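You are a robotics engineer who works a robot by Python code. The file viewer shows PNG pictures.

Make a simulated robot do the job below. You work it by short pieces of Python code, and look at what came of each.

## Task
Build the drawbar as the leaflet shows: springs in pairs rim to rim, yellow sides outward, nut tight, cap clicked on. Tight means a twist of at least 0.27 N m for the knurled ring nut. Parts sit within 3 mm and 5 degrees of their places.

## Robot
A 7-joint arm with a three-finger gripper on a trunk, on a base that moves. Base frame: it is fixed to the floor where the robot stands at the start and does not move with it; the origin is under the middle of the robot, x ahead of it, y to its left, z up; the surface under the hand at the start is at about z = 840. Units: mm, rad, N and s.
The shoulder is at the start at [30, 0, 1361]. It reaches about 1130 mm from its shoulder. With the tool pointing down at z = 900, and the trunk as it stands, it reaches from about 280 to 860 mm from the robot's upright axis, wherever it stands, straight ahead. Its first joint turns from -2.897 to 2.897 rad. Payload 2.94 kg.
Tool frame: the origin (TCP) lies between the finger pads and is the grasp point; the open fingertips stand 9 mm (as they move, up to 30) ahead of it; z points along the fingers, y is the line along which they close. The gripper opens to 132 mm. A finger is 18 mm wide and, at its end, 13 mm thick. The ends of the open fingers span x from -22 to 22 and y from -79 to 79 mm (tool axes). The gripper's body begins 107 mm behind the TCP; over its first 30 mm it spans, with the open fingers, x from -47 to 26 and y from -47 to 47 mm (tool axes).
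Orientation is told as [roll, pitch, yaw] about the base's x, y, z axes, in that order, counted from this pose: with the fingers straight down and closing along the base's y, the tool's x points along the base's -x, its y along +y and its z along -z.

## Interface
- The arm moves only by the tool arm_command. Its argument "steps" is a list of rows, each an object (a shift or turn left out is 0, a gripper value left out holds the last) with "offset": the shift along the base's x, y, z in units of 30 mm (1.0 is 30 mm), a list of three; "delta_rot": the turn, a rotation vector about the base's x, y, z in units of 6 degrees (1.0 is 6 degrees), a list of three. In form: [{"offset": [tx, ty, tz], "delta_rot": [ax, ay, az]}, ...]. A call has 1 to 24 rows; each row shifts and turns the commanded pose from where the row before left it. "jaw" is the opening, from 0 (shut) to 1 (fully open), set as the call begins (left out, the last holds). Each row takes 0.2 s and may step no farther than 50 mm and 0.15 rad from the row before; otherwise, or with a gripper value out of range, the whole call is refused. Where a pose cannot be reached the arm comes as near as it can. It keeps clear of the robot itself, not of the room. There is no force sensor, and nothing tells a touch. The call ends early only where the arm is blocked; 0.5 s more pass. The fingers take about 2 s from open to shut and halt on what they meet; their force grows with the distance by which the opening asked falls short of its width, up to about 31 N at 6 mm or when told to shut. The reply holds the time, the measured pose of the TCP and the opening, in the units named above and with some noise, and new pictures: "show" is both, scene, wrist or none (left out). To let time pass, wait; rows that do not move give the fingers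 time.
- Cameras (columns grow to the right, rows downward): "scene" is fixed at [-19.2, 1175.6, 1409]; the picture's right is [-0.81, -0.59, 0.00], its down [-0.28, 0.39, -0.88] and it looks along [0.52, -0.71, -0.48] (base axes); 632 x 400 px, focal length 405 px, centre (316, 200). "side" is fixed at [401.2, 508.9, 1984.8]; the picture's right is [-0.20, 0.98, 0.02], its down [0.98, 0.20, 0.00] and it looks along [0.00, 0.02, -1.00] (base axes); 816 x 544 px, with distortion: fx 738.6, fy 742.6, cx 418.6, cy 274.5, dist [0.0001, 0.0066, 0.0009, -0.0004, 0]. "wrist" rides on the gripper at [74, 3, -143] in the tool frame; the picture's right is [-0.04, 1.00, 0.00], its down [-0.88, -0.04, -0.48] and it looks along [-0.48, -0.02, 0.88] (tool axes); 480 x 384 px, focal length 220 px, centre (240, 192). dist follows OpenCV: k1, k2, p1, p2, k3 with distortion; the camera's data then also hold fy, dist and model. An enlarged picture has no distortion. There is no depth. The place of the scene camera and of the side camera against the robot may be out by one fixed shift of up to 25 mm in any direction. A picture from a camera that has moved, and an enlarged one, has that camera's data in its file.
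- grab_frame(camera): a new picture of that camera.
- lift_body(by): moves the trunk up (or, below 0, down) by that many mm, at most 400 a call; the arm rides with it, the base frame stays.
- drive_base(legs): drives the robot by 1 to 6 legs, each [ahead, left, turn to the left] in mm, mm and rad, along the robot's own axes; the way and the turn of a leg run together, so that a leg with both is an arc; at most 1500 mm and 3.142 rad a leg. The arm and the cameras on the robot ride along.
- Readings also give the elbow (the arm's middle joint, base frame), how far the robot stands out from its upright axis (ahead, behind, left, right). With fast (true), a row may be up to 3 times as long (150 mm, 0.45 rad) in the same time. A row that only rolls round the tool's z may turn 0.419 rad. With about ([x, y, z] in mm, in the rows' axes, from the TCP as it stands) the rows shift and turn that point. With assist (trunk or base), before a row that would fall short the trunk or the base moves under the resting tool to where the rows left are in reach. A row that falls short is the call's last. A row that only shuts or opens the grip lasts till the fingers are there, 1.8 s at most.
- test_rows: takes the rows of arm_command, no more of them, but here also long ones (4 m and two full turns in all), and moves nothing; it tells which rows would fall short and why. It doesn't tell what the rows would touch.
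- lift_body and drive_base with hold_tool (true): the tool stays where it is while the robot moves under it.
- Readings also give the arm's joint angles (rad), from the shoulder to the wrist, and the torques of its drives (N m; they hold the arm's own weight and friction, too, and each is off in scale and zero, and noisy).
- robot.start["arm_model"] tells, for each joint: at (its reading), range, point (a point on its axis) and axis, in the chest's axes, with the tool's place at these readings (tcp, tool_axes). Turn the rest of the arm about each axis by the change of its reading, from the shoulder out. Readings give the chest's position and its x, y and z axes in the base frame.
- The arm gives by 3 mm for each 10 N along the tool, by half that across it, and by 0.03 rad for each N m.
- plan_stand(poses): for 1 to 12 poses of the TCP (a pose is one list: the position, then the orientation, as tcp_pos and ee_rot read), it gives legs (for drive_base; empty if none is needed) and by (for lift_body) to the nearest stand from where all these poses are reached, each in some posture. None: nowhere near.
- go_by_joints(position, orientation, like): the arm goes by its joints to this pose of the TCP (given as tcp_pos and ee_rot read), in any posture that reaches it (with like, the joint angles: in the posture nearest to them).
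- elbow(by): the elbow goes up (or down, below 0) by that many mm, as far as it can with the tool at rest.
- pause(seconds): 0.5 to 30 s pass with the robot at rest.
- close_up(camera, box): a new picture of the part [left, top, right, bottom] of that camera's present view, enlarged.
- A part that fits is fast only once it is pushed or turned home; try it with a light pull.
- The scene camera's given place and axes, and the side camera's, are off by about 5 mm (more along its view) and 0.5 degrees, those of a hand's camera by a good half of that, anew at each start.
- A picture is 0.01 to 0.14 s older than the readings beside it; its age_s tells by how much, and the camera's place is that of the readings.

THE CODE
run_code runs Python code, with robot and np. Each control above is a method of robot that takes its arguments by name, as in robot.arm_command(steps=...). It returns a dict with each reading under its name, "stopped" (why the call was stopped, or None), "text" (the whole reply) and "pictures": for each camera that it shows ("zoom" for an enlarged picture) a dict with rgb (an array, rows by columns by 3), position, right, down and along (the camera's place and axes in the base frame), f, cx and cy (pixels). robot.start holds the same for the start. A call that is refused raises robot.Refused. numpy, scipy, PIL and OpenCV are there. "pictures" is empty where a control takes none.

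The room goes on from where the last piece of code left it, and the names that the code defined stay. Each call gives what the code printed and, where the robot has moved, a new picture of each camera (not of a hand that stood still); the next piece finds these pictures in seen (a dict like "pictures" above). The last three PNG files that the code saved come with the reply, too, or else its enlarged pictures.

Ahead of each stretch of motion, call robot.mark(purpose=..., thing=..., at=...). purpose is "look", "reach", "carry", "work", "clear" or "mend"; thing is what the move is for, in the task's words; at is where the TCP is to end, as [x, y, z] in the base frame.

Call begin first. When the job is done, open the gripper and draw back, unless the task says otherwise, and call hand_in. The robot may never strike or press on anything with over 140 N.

Request:
begin()

```text
The code runs in /workdir/runs/start0.
time_s: 0.0
tcp_pos: [539.7, 7.0, 1258.5]
ee_rot: [-0.001, 0.002, 0.0]
gripper_width: 131.9
joint angles: [-0.01, -0.044, 0.637, 1.625, 0.0, 0.92, 0.01]
joint torques: [-1.5, -19.64, -21.09, -6.11, 0.09, -0.25, 0.11]
elbow: [178.3, -0.3, 1748.4]
trunk travel left (down, up): [-424.0, 116.0]
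robot x, y, heading: [-0.0, 2.4, -0.0]
stands out: [591.0, 270.0, 299.0, 270.0]
chest position: [5.4, 0.9, 1360.1]
chest axes: [[1.0, 0.0, -0.0039], [0.0, 1.0, -0.001], [0.0039, 0.001, 1.0]]
at 0 s; pictures: scene, wrist, side
```

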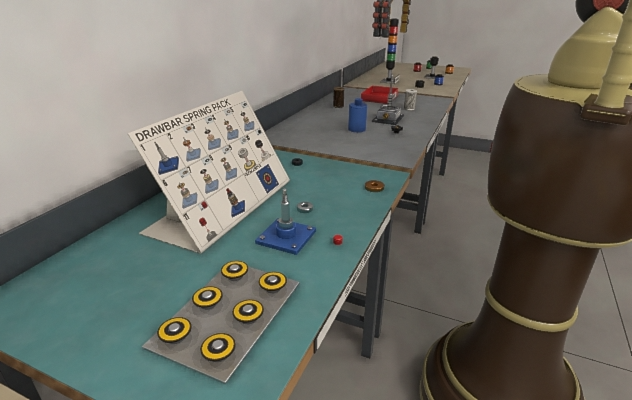

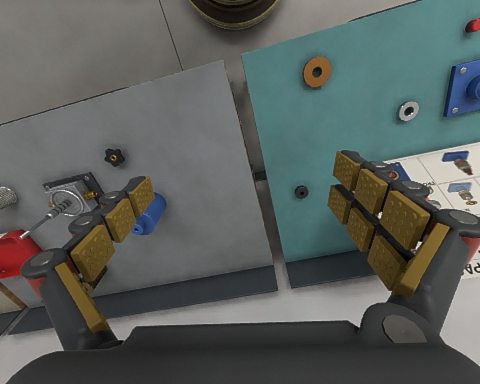

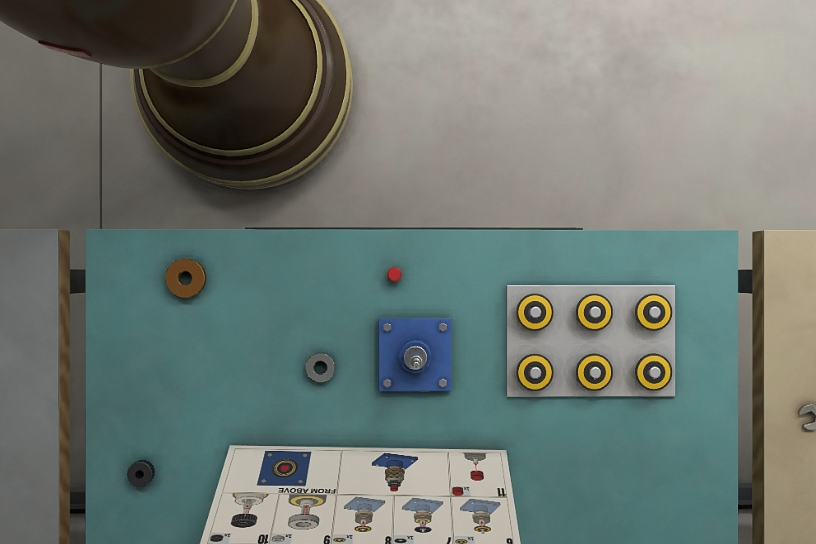

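```python
from PIL import Image
import json
print({k:v for k,v in robot.start.items() if k not in('pictures',)})
def cu(cam,box,name=None):
    r=robot.close_up(camera=cam,box=box)
    p=r['pictures']['zoom']
    if name: Image.fromarray(p['rgb']).save(name)
    return p
p=cu('scene',[120,85,290,255],'a.png'); print({k:v for k,v in p.items() if k!='rgb'}, p['rgb'].shape)
p=cu('side',[200,430,530,544],'b.png')
p=cu('scene',[230,150,400,270],'c.png')
```

```text
{'stopped': None, 'text': 'time_s: 0.0\ntcp_pos: [539.7, 7.0, 1258.5]\nee_rot: [-0.001, 0.002, 0.0]\ngripper_width: 131.9\njoint angles: [-0.01, -0.044, 0.637, 1.625, 0.0, 0.92, 0.01]\njoint torques: [-1.5, -19.64, -21.09, -6.11, 0.09, -0.25, 0.11]\nelbow: [178.3, -0.3, 1748.4]\ntrunk travel left (down, up): [-424.0, 116.0]\nrobot x, y, heading: [-0.0, 2.4, -0.0]\nstands out: [591.0, 270.0, 299.0, 270.0]\nchest position: [5.4, 0.9, 1360.1]\nchest axes: [[1.0, 0.0, -0.0039], [0.0, 1.0, -0.001], [0.0039, 0.001, 1.0]]', 'time_s': 0.0, 'tcp_pos': [539.7, 7.0, 1258.5], 'ee_rot': [-0.001, 0.002, 0.0], 'gripper_width': 131.9, 'joint angles': [-0.01, -0.044, 0.637, 1.625, 0.0, 0.92, 0.01], 'joint torques': [-1.5, -19.64, -21.09, -6.11, 0.09, -0.25, 0.11], 'elbow': [178.3, -0.3, 1748.4], 'trunk travel left (down, up)': [-424.0, 116.0], 'robot x, y, heading': [-0.0, 2.4, -0.0], 'stands out': [591.0, 270.0, 299.0, 270.0], 'chest position': [5.4, 0.9, 1360.1], 'chest axes': [[1.0, 0.0, -0.0039], [0.0, 1.0, -0.001], [0.0039, 0.001, 1.0]], 'arm_model': {'at': [-0.0103, -0.04363, 0.63757, 1.62473, 0.0, 0.92014, 0.01012], 'range': [[-2.86234, 2.86234], [-1.46608, 2.05949], [-0.45379, 1.65806], [0.03491, 2.56563], [-2.86234, 2.86234], [-2.00713, 2.00713], [-3.00197, 3.00197]], 'point': [[25.4, -1.2, -176.8], [24.7, -1.4, 1.2], [14.1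, -1.7, 224.5], [173.1, -0.2, 387.2], [303.7, 1.2, 341.1], [528.2, 3.6, 172.6], [528.6, 3.7, 102.6]], 'axis': [[0.0039, 0.001, -1.0], [-0.0103, 0.9999, 0.001], [-0.0103, 0.9999, 0.001], [-0.0103, 0.9999, 0.001], [0.7997, 0.0088, -0.6003], [-0.0103, 0.9999, 0.0009], [0.0068, 0.001, -1.0]], 'slides': [False, False, False, False, False, False, False], 'tcp': [530.0, 3.9, -95.4], 'tool_axes': [[-1.0, -0.0001, -0.0068], [-0.0001, 1.0, 0.001], [0.0068, 0.001, -1.0]]}}
{'position': array([ -19.2, 1175.6, 1409. ]), 'right': array([-0.8094, -0.5873,  0.    ]), 'down': array([-0.2823,  0.389 , -0.8769]), 'along': array([ 0.515 , -0.7097, -0.4806]), 'f': 953.2, 'cx': 577.2, 'cy': 270.6, 'age_s': 0.078} (400, 632, 3)
at 0 s; pictures: a.png, b.png, c.png
```

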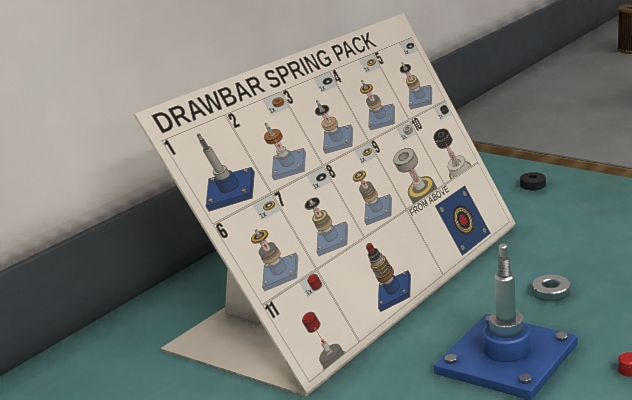

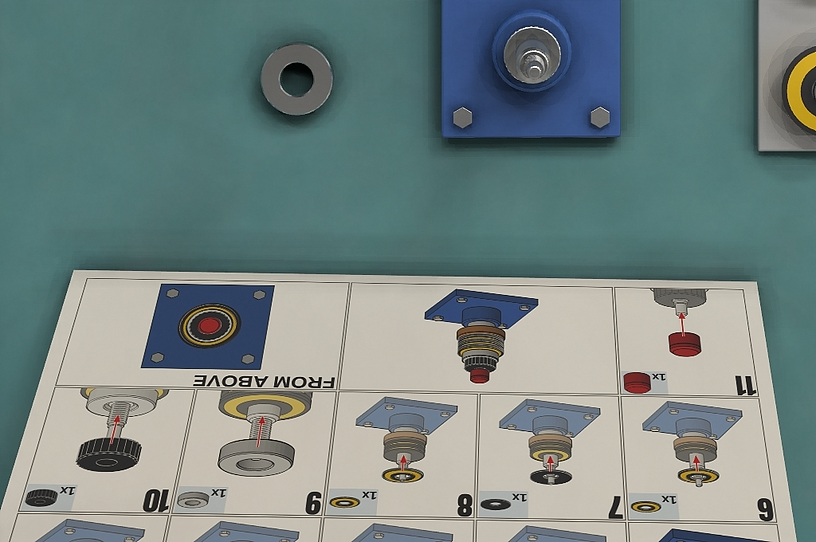

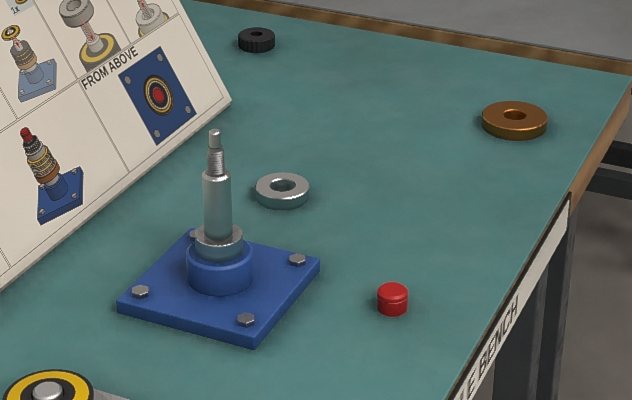

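```python
def cus(cam,box,name,scale=2,rot=0):
    p=cu(cam,box)
    im=Image.fromarray(p['rgb'])
    if rot: im=im.rotate(rot,expand=True)
    im=im.resize((int(im.width*scale),int(im.height*scale)),Image.LANCZOS); im.save(name)
    return p
cus('scene',[140,115,225,175],'a.png')
cus('scene',[190,100,275,160],'b.png')
cus('scene',[160,150,260,215],'c.png')
```

```text
at 0 s; pictures: a.png, b.png, c.png
```

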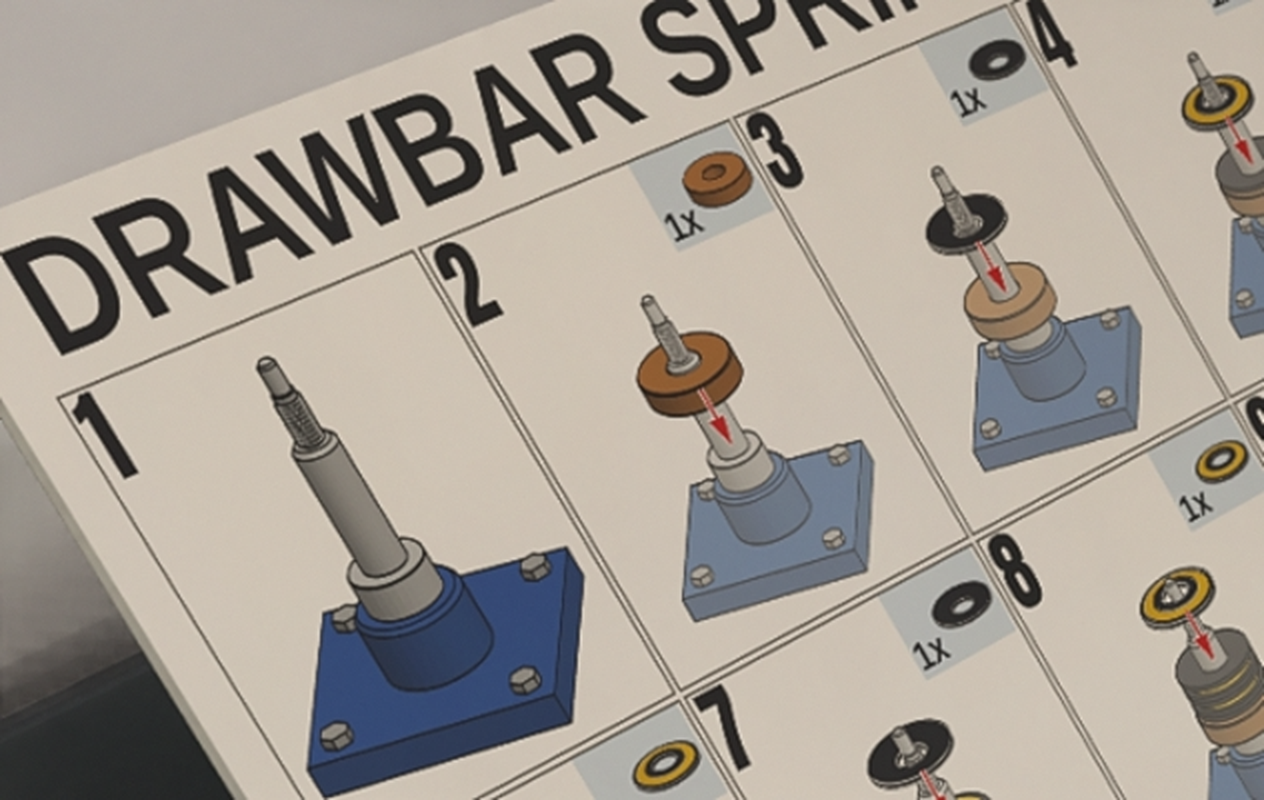

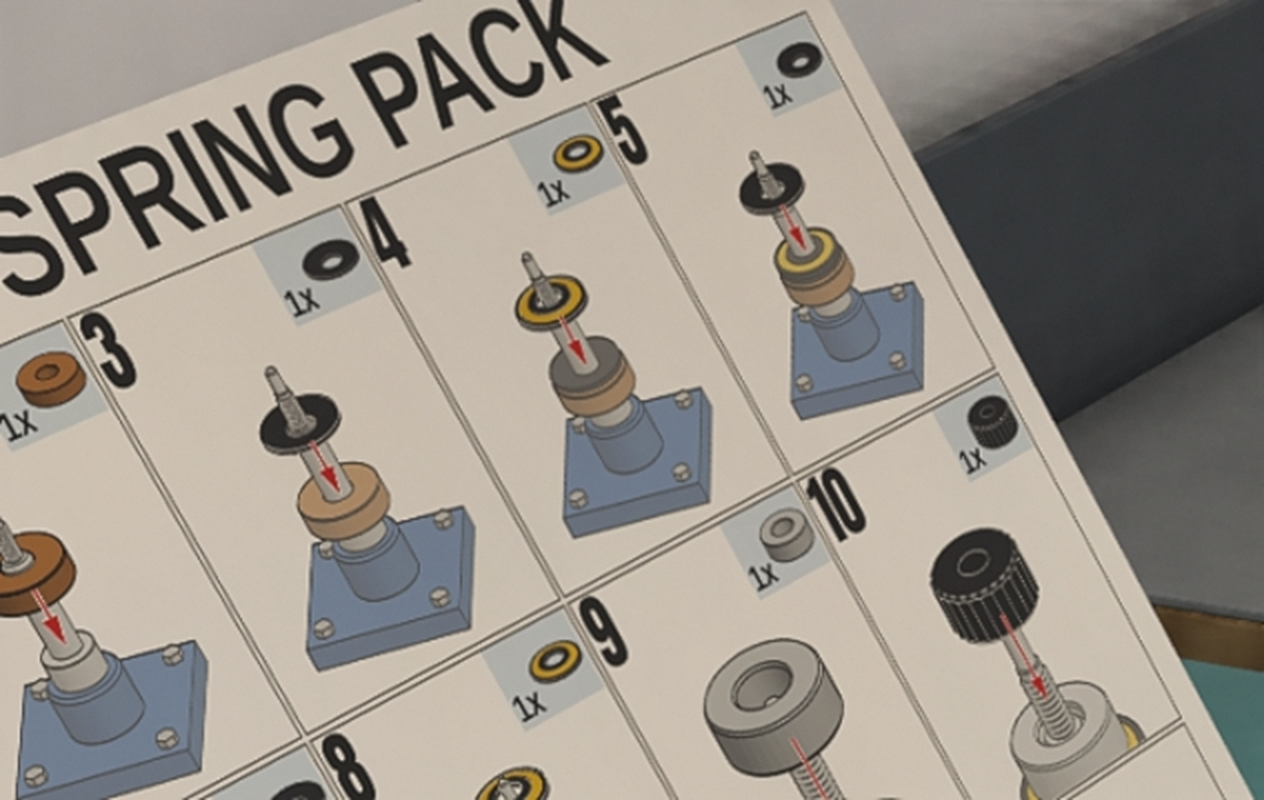

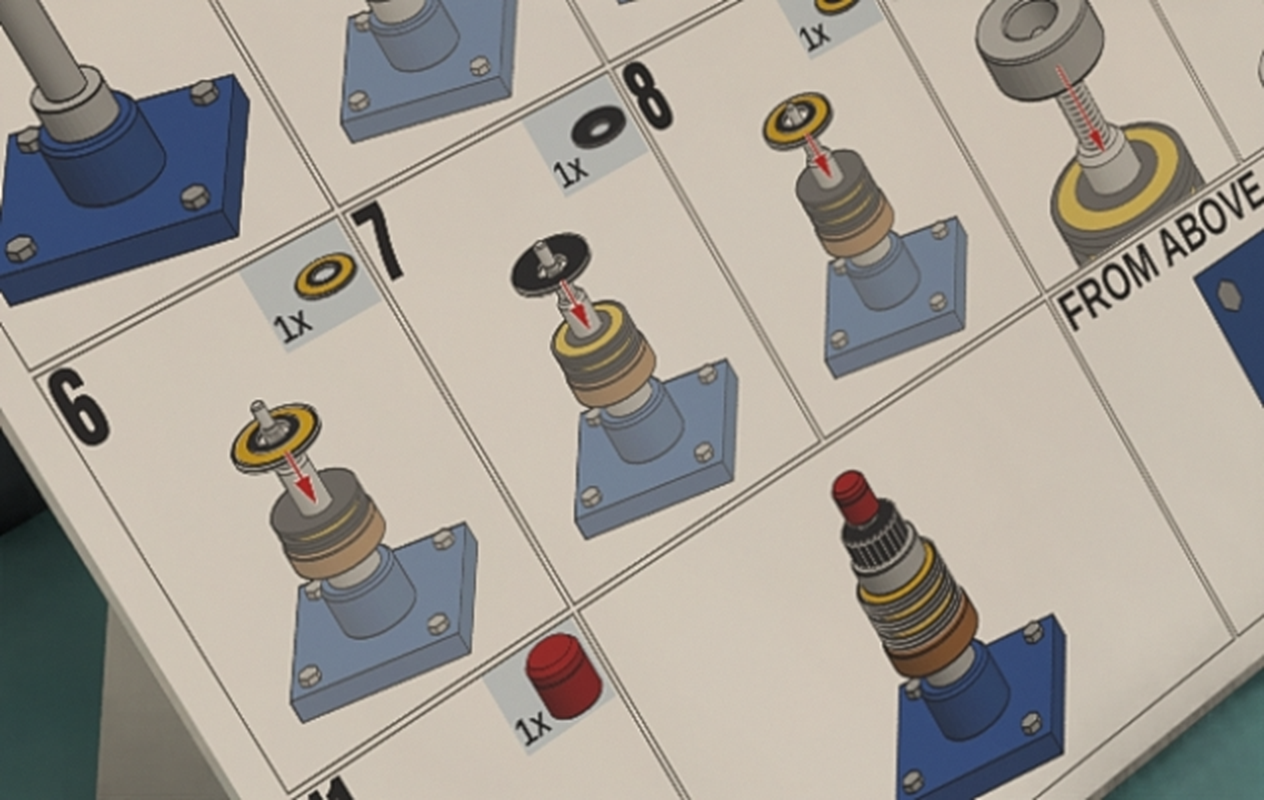

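```python
cus('side',[330,440,520,544],'a.png',1.6,180)
cus('side',[200,440,360,544],'b.png',1.6,180)
cus('scene',[135,250,305,385],'c.png',2)
```

```text
at 0 s; pictures: a.png, b.png, c.png
```

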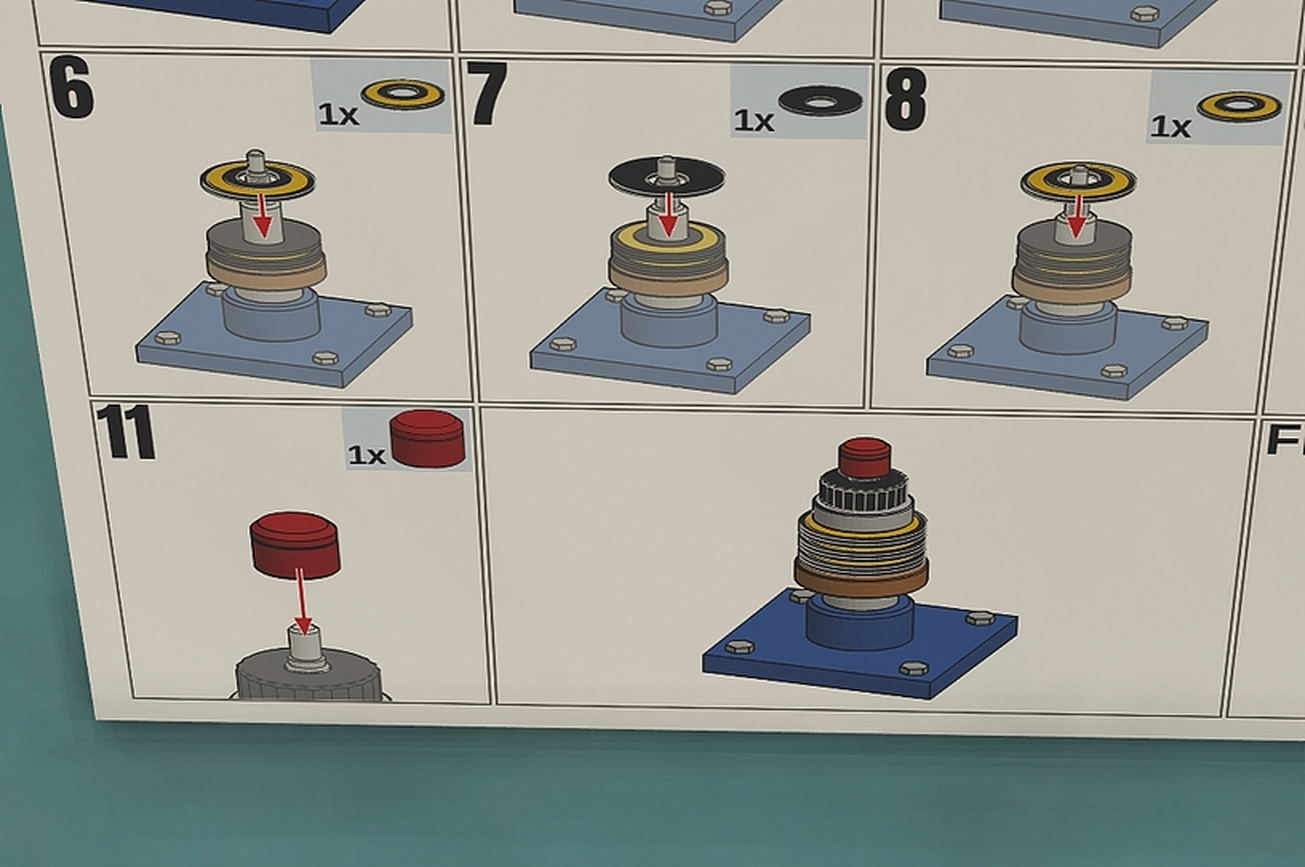

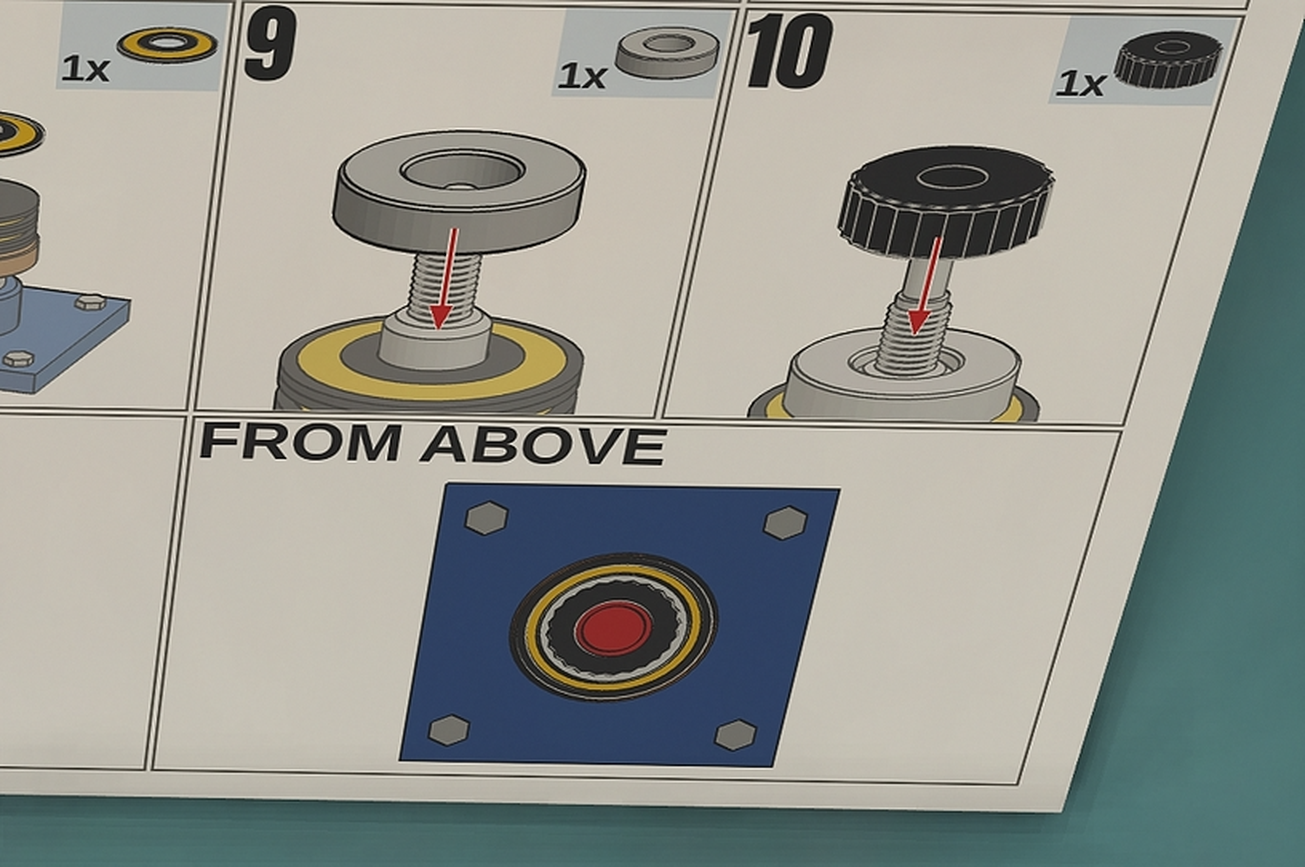

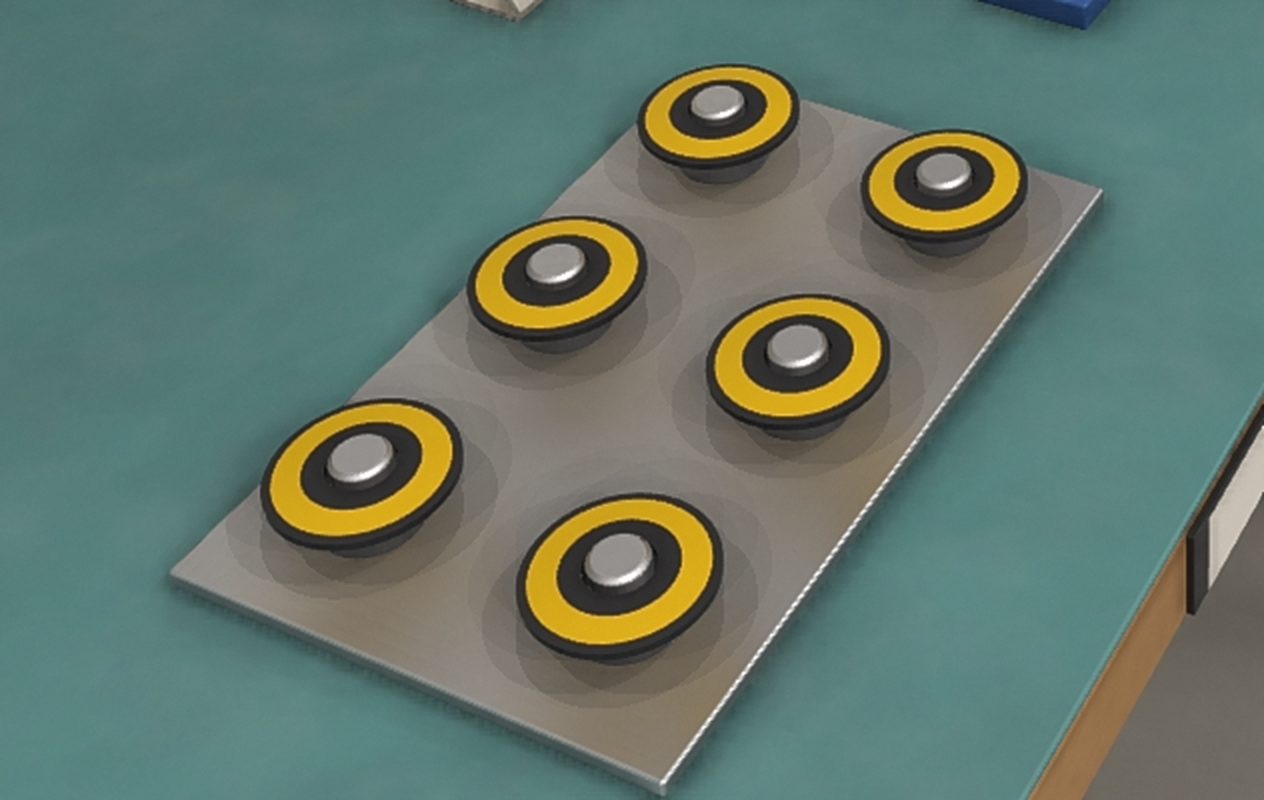

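```python
Z={}
Z['sd_bar']=cus('side',[350,300,486,400],'a.png',1.5)
Z['sc_bar']=cus('scene',[240,180,345,260],'b.png',2)
Z['sd_tray']=cus('side',[495,275,690,405],'c.png',1.5)
for k,p in Z.items(): print(k,{a:b for a,b in p.items() if a!='rgb'},p['rgb'].shape)
for k,p in robot.start['pictures'].items(): print(k,{a:b for a,b in p.items() if a!='rgb'},p['rgb'].shape)
```

```text
sd_bar {'position': array([ 401.2,  508.9, 1984.8]), 'right': array([-0.2021,  0.9792,  0.018 ]), 'down': array([0.9794, 0.2021, 0.0041]), 'along': array([ 4.000e-04,  1.850e-02, -9.998e-01]), 'f': 4025.8, 'cx': 411.0, 'cy': -138.1, 'age_s': 0.119} (542, 816, 3)
sc_bar {'position': array([ -19.2, 1175.6, 1409. ]), 'right': array([-0.8094, -0.5873,  0.    ]), 'down': array([-0.2823,  0.389 , -0.8769]), 'along': array([ 0.515 , -0.7097, -0.4806]), 'f': 2025.5, 'cx': 433.5, 'cy': 100.0, 'age_s': 0.078} (400, 632, 3)
sd_tray {'position': array([ 401.2,  508.9, 1984.8]), 'right': array([-0.2021,  0.9792,  0.018 ]), 'down': array([0.9794, 0.2021, 0.0041]), 'along': array([ 4.000e-04,  1.850e-02, -9.998e-01]), 'f': 3090.0, 'cx': -319.7, 'cy': -1.5, 'age_s': 0.119} (542, 816, 3)
scene {'position': array([ -19.2, 1175.6, 1409. ]), 'right': array([-0.8094, -0.5873,  0.    ]), 'down': array([-0.2823,  0.389 , -0.8769]), 'along': array([ 0.515 , -0.7097, -0.4806]), 'f': 405.1, 'cx': 316.0, 'cy': 200.0, 'age_s': 0.078} (400, 632, 3)
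wrist {'position': array([ 466.4,    9.7, 1401.4]), 'right': array([ 0.0431,  0.9991, -0.0028]), 'down': array([ 0.8797, -0.0366,  0.4741]), 'along': array([ 0.4736, -0.0229, -0.8804]), 'f': 219.6, 'cx': 240.0, 'cy': 192.0, 'age_s': 0.024} (384, 480, 3)
side {'position': array([ 401.2,  508.9, 1984.8]), 'right': array([-0.2021,  0.9792,  0.018 ]), 'down': array([0.9794, 0.2021, 0.0041]), 'along': array([ 4.000e-04,  1.850e-02, -9.998e-01]), 'f': 738.6, 'cx': 418.6, 'cy': 274.5, 'fy': 742.6, 'dist': array([ 0.0001,  0.0066,  0.0009, -0.0004,  0.    ]), 'model': 'radial', 'age_s': 0.119} (544, 816, 3)
at 0 s; pictures: a.png, b.png, c.png
```

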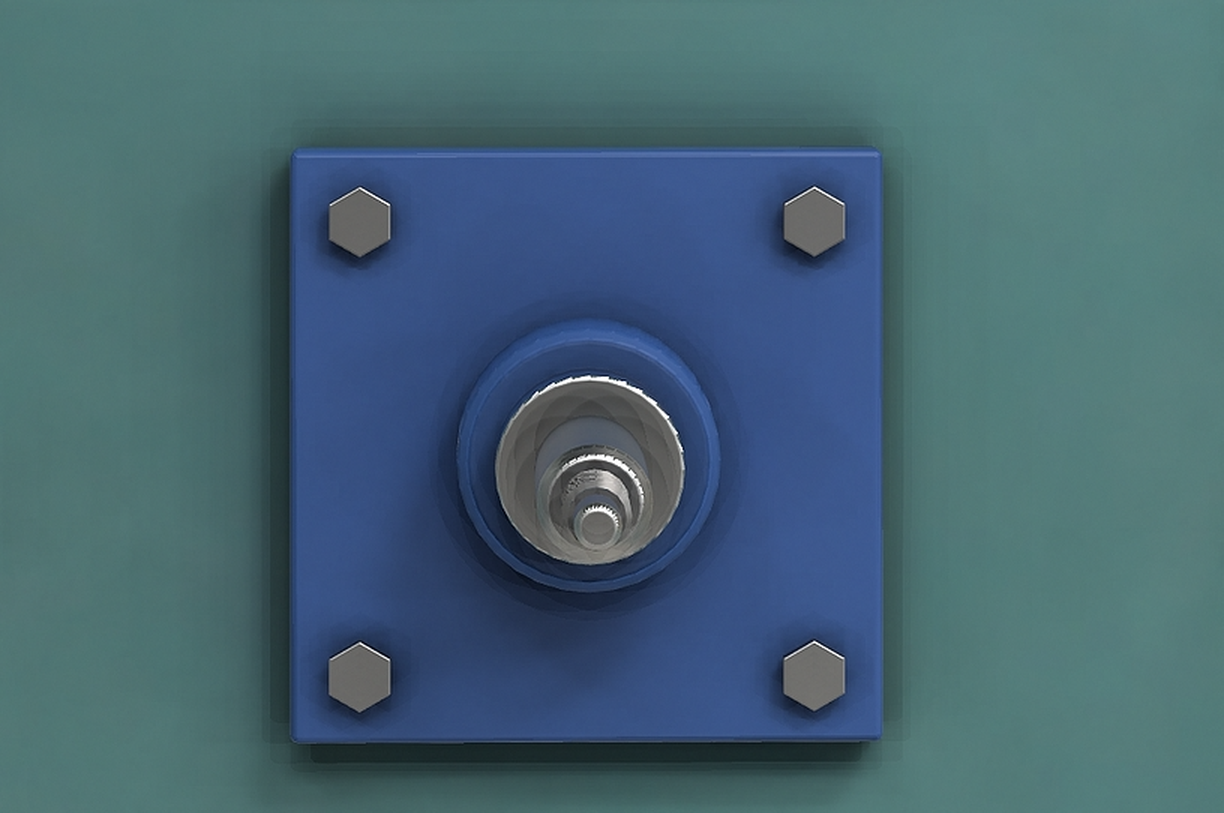

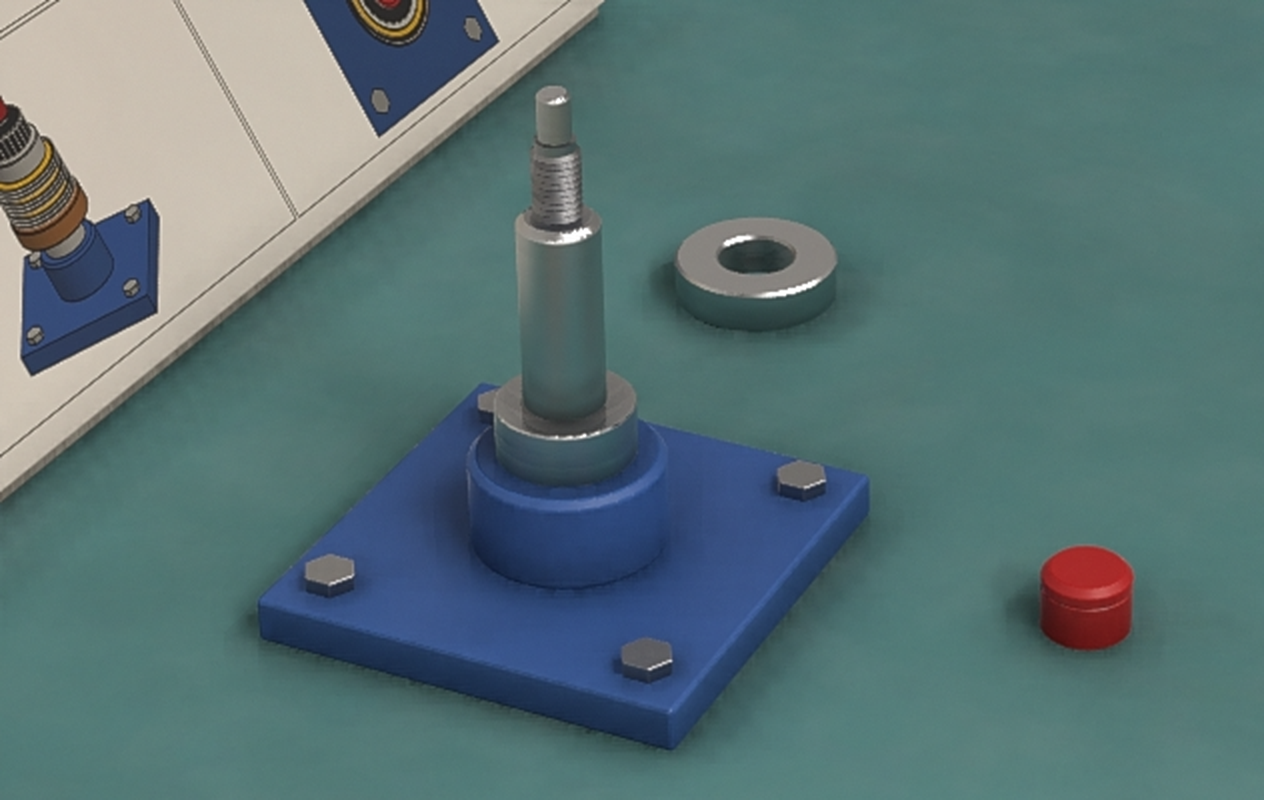

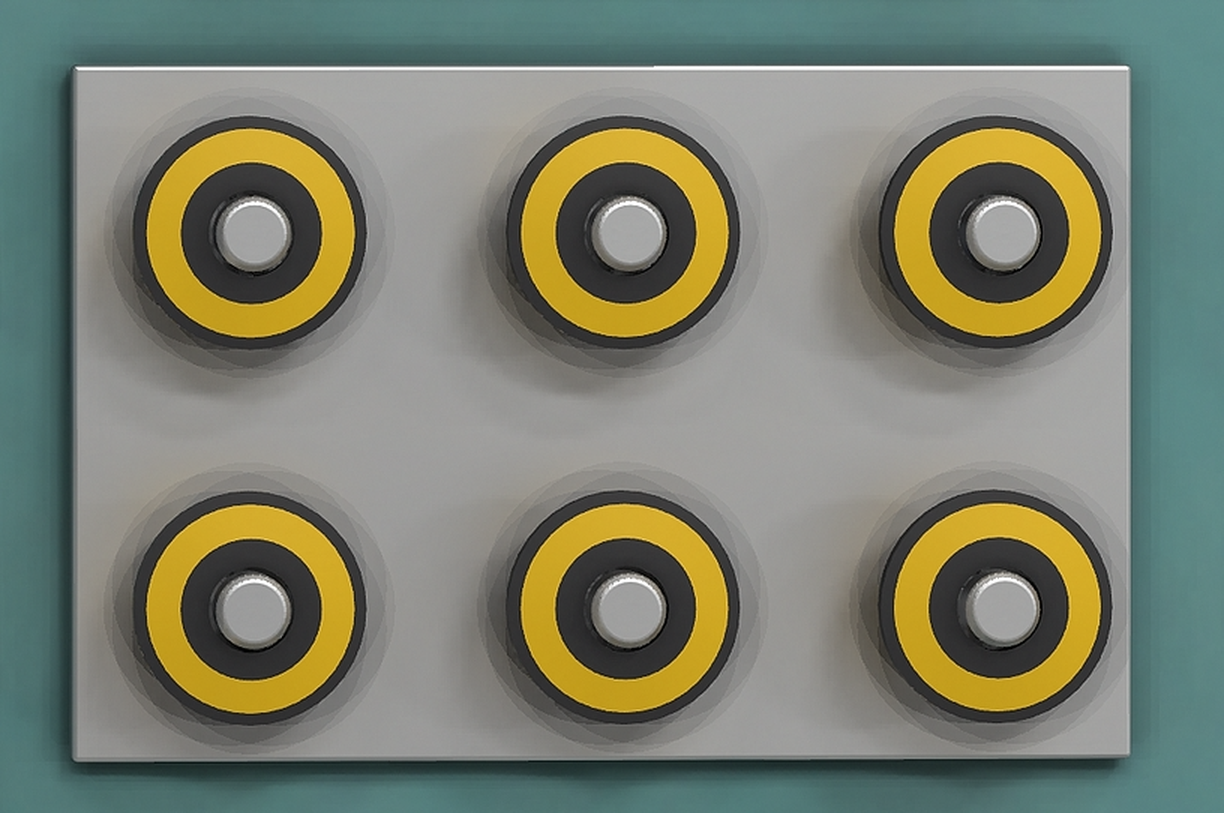

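```python
def ray(p,u,v,s=1):
    u=(u+0.5)/s-0.5; v=(v+0.5)/s-0.5
    d=p['along']+p['right']*(u+0.5-p['cx'])/p['f']+p['down']*(v+0.5-p['cy'])/p.get('fy',p['f'])
    return np.array(p['position'],float),d/np.linalg.norm(d)
def proj(p,X,s=1):
    d=np.asarray(X,float)-p['position']
    z=d@p['along']
    return np.stack([(p['cx']+p['f']*(d@p['right'])/z)*s-0.5,(p['cy']+p.get('fy',p['f'])*(d@p['down'])/z)*s-0.5],-1)
def tri(*rs):
    A=np.zeros((3,3));b=np.zeros(3)
    for o,d in rs:
        M=np.eye(3)-np.outer(d,d);A+=M;b+=M@o
    X=np.linalg.solve(A,b)
    return X,[np.linalg.norm((np.eye(3)-np.outer(d,d))@(X-o)) for o,d in rs]
def onz(r,z):
    o,d=r; return o+d*(z-o[2])/d[2]
np.set_printoptions(precision=2,suppress=True,linewidth=150)
Z['sc_tray']=cu('scene',[135,250,305,385])
sd,sc=Z['sd_bar'],Z['sc_bar']
pairs={'tip':((598,525),(553,94)),'b_near_left':((814,222),(647,655)),'b_near_right':((360,222),(801,475)),'b_far_left':((814,677),(330,571)),
'pl_nl':((881,152),(672,712)),'pl_nr':((293,152),(868,477)),'pl_fl':((881,739),(260,602)),'pl_fr':((293,739),(482,384)),'collar':((590,470),(566,403)),'shoulder':((595,502),(559,222))}
for k,(a,b) in pairs.items(): print(k,*tri(ray(sd,*a,1.5),ray(sc,*b,2)))
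sd,sc=Z['sd_tray'],Z['sc_tray']
pairs={'nr':((254,233),(943,172)),'nm':((629,233),(797,345)),'nl':((1004,233),(618,558)),'fr':((254,610),(717,101)),'fm':((629,609),(555,262)),'fl':((1004,608),(359,456)),
'c_nr':((75,68),(1102,190)),'c_nl':((1129,68),(664,783)),'c_fl':((1129,756),(171,573))}
for k,(a,b) in pairs.items(): print(k,*tri(ray(sd,*a,1.5),ray(sc,*b,2)))
Z['sd_r']=cus('side',[110,245,420,495],'a.png',1.5)
Z['sc_r']=cus('scene',[280,150,395,250],'b.png',2)
Z['w_r']=cus('wrist',[280,0,480,210],'c.png',2)
```

```text
tip [522.1  549.77 984.54] [np.float64(1.2009275257388012), np.float64(1.2009275257386316)]
b_near_left [472.93 582.14 867.36] [np.float64(0.9119251969814892), np.float64(0.9119251969815184)]
b_near_right [489.9  499.85 867.57] [np.float64(1.0377347511012947), np.float64(1.0377347511012234)]
b_far_left [555.64 599.34 867.25] [np.float64(1.062630303575606), np.float64(1.0626303035756464)]
pl_nl [457.92 591.97 863.4 ] [np.float64(0.9018964470968159), np.float64(0.9018964470968678)]
pl_nr [480.09 485.03 863.  ] [np.float64(1.106133686208565), np.float64(1.1061336862086426)]
pl_fl [564.96 614.19 862.83] [np.float64(0.9381810105834685), np.float64(0.9381810105834241)]
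pl_fr [587.14 507.27 862.72] [np.float64(1.3693374432110093), np.float64(1.3693374432110907)]
collar [522.52 549.57 901.41] [np.float64(0.9942892141052627), np.float64(0.9942892141050665)]
shoulder [522.21 549.7  950.99] [np.float64(1.0105703820100425), np.float64(1.0105703820101026)]
nr [422.22 713.1  881.49] [np.float64(1.0956918409692902), np.float64(1.0956918409693635)]
nm [404.11 801.19 881.85] [np.float64(1.1215650640450696), np.float64(1.121565064044932)]
nl [386.01 889.75 881.64] [np.float64(1.2311865139508917), np.float64(1.2311865139509364)]
fr [510.56 731.48 882.37] [np.float64(1.4199799718673984), np.float64(1.4199799718673027)]
fm [492.48 819.81 882.1 ] [np.float64(1.6011620654572976), np.float64(1.601162065457388)]
fl [474.29 908.35 882.17] [np.float64(1.7800037288589232), np.float64(1.7800037288588209)]
c_nr [391.82 666.34 856.87] [np.float64(0.7718369005746869), np.float64(0.7718369005748488)]
c_nl [339.53 920.18 856.13] [np.float64(0.8090240165933447), np.float64(0.8090240165934286)]
c_fl [505.24 955.24 856.33] [np.float64(1.6446977796016535), np.float64(1.6446977796016924)]
at 0 s; pictures: a.png, b.png, c.png
```

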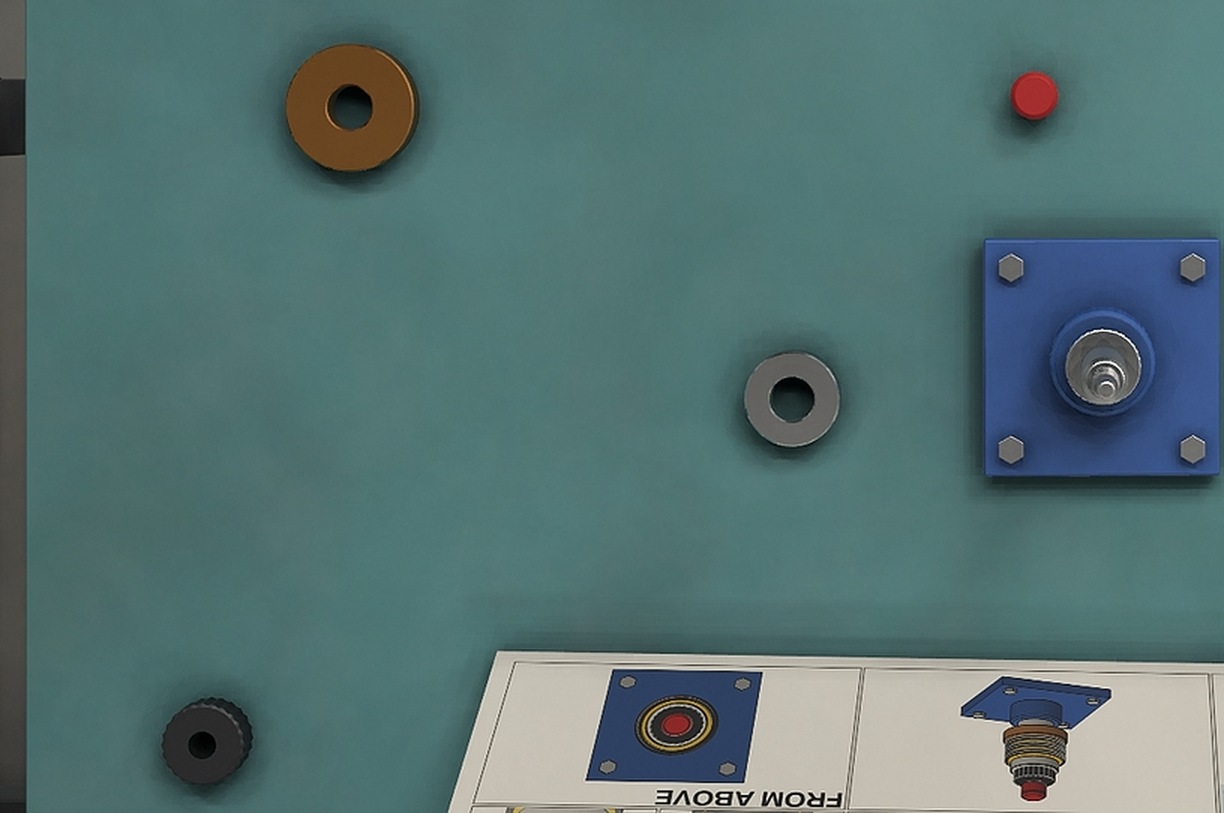

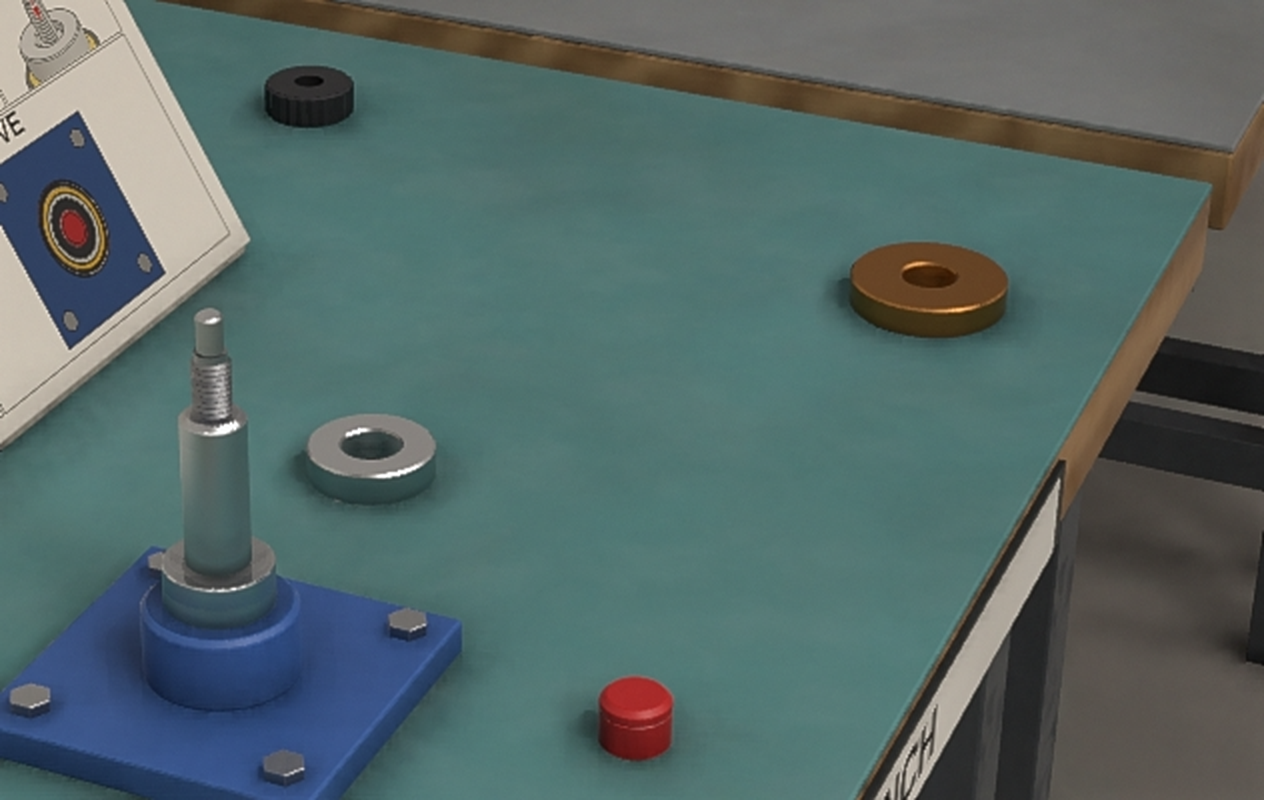

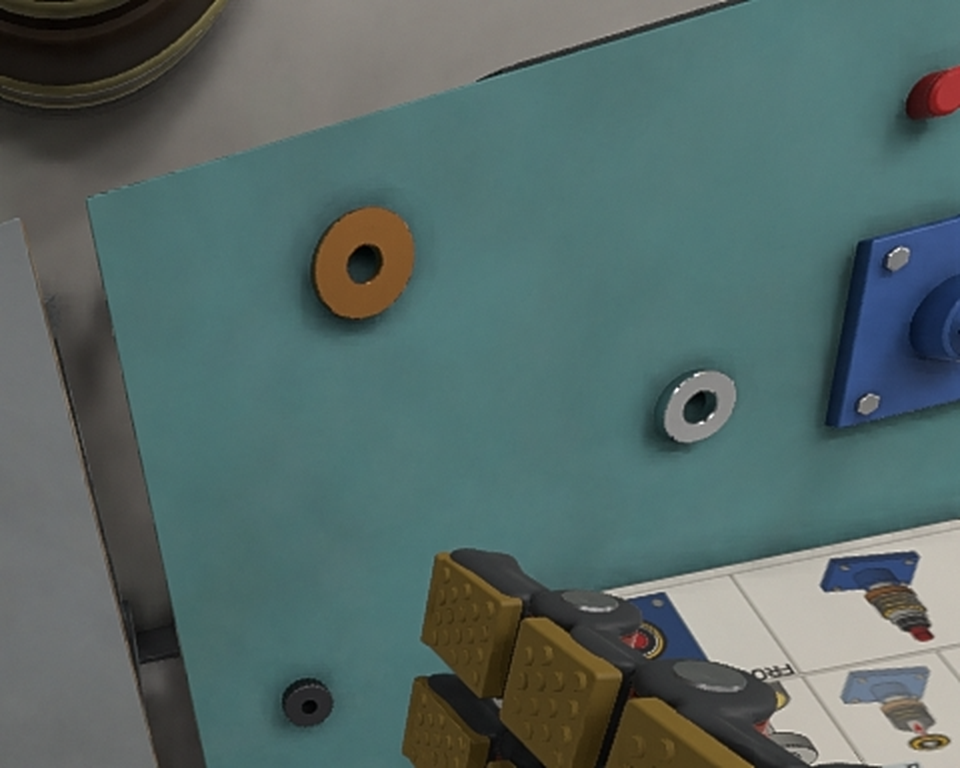

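```python
sd,sc,w=Z['sd_r'],Z['sc_r'],Z['w_r']
P={'bronze':((350,107),(929,275),(365,263)),'steel':((791.5,399.5),(371,445),(700,406.5)),'nut':((202,745),(309,81),(310,706)),'cap':((1034,96),(636,697),(940,92)),
'b_nr':((1011,268),(407,620),(898,257))}
FX={}
for k,(a,b,c) in P.items():
    X,e=tri(ray(sd,*a,1.5),ray(sc,*b,2)); FX[k]=X
    r=ray(w,*c,2)
    print(k,X,e, 'wrist at same z',onz(r,X[2])-X,' z-12',onz(r,X[2]-12)-X)
print('corner', tri(ray(robot.start['pictures']['side'],86,229),ray(sc,1210,184,2)))
# sizes
def dia(p,px,X,s): return px/s*((X-p['position'])@p['along'])/p['f']
print('bronze D,d',dia(sd,127,FX['bronze'],1.5),dia(sd,45,FX['bronze'],1.5))
print('steel D,d',dia(sd,95,FX['steel'],1.5),dia(sd,45,FX['steel'],1.5))
print('nut D,d',dia(sd,81,FX['nut'],1.5),dia(sd,27,FX['nut'],1.5))
print('cap',dia(sd,47,FX['cap'],1.5))
X=np.array([422,713,876]);print('spring D',dia(Z['sd_tray'],232,X,1.5),'peg',dia(Z['sd_tray'],75,X,1.5),'hole',dia(Z['sd_tray'],84,X,1.5),'yellow',dia(Z['sd_tray'],209,X,1.5),dia(Z['sd_tray'],141,X,1.5))
X=np.array([522,550,950]);print('shaft',dia(Z['sc_bar'],86,X,2),'thread',dia(Z['sc_bar'],50,X+[0,0,10],2),'tip',dia(Z['sc_bar'],36,X+[0,0,30],2),'collar',dia(Z['sc_bar'],143,X-[0,0,50],2))
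def zon(p,u,v,xy,s):
    o,d=ray(p,u,v,s); t=((np.array(xy[:2])-o[:2])@d[:2])/(d[:2]@d[:2]); return o+t*d
def front(p,X,r):
    v=p['position'][:2]-X[:2]; return X[:2]+v/np.linalg.norm(v)*r
print('bronze bottom',zon(sc,929,337,front(sc,FX['bronze'],30),2))
print('steel bottom',zon(sc,371,503,front(sc,FX['steel'],22),2))
print('nut bottom',zon(sc,309,127,front(sc,FX['nut'],19),2))
print('cap bottom',zon(sc,636,760,front(sc,FX['cap'],11),2))
Z['sc_s']=cus('scene',[190,325,250,368],'a.png',2)
Z['sc_s2']=cus('scene',[215,255,295,300],'b.png',2)
cus('wrist',[0,100,480,384],'c.png',2);
```

```text
bronze [479.01 185.93 863.14] [np.float64(1.052387273617274), np.float64(1.0523872736172726)] wrist at same z [ -8.74 -11.23   0.  ]  z-12 [ -8.65  -7.55 -12.  ]
steel [570.69 412.55 862.82] [np.float64(0.9739607741623524), np.float64(0.9739607741623787)] wrist at same z [-10.83 -15.62   0.  ]  z-12 [ -8.75  -7.   -12.  ]
nut [781.46 179.06 863.92] [np.float64(1.4356930472162162), np.float64(1.4356930472162481)] wrist at same z [-14.98  -9.73   0.  ]  z-12 [ -8.28  -6.17 -12.  ]
cap [409.76 494.02 867.53] [np.float64(0.5641764475566129), np.float64(0.564176447556668)] wrist at same z [ -7.02 -23.7    0.  ]  z-12 [ -8.45 -13.34 -12.  ]
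b_nr [490.08 499.89 867.5 ] [np.float64(0.8990106421216544), np.float64(0.8990106421214588)] wrist at same z [ -9.59 -18.17   0.  ]  z-12 [ -9.28  -7.56 -12.  ]
corner (array([438.25,  20.99, 850.04]), [np.float64(1.2704175007308014), np.float64(1.2704175007307574)])
bronze D,d 58.65798056504166 20.784323822258855
steel D,d 44.05703838725878 20.869123446596262
nut D,d 37.38549195866191 12.461830652887302
cap 21.73288726374128
spring D 55.67811847249191 peg 17.999391747572815 hole 20.159318757281554 yellow 50.158305003236244 33.83885648543689
shaft 20.025659817329057 thread 11.583506788447297 tip 8.254705978770675 collar 34.146738079486546
bronze bottom [464.86 212.39 852.31]
steel bottom [558.22 430.72 852.88]
nut bottom [771.02 195.05 851.13]
cap bottom [403.87 503.32 852.49]
at 0 s; pictures: a.png, b.png, c.png
```

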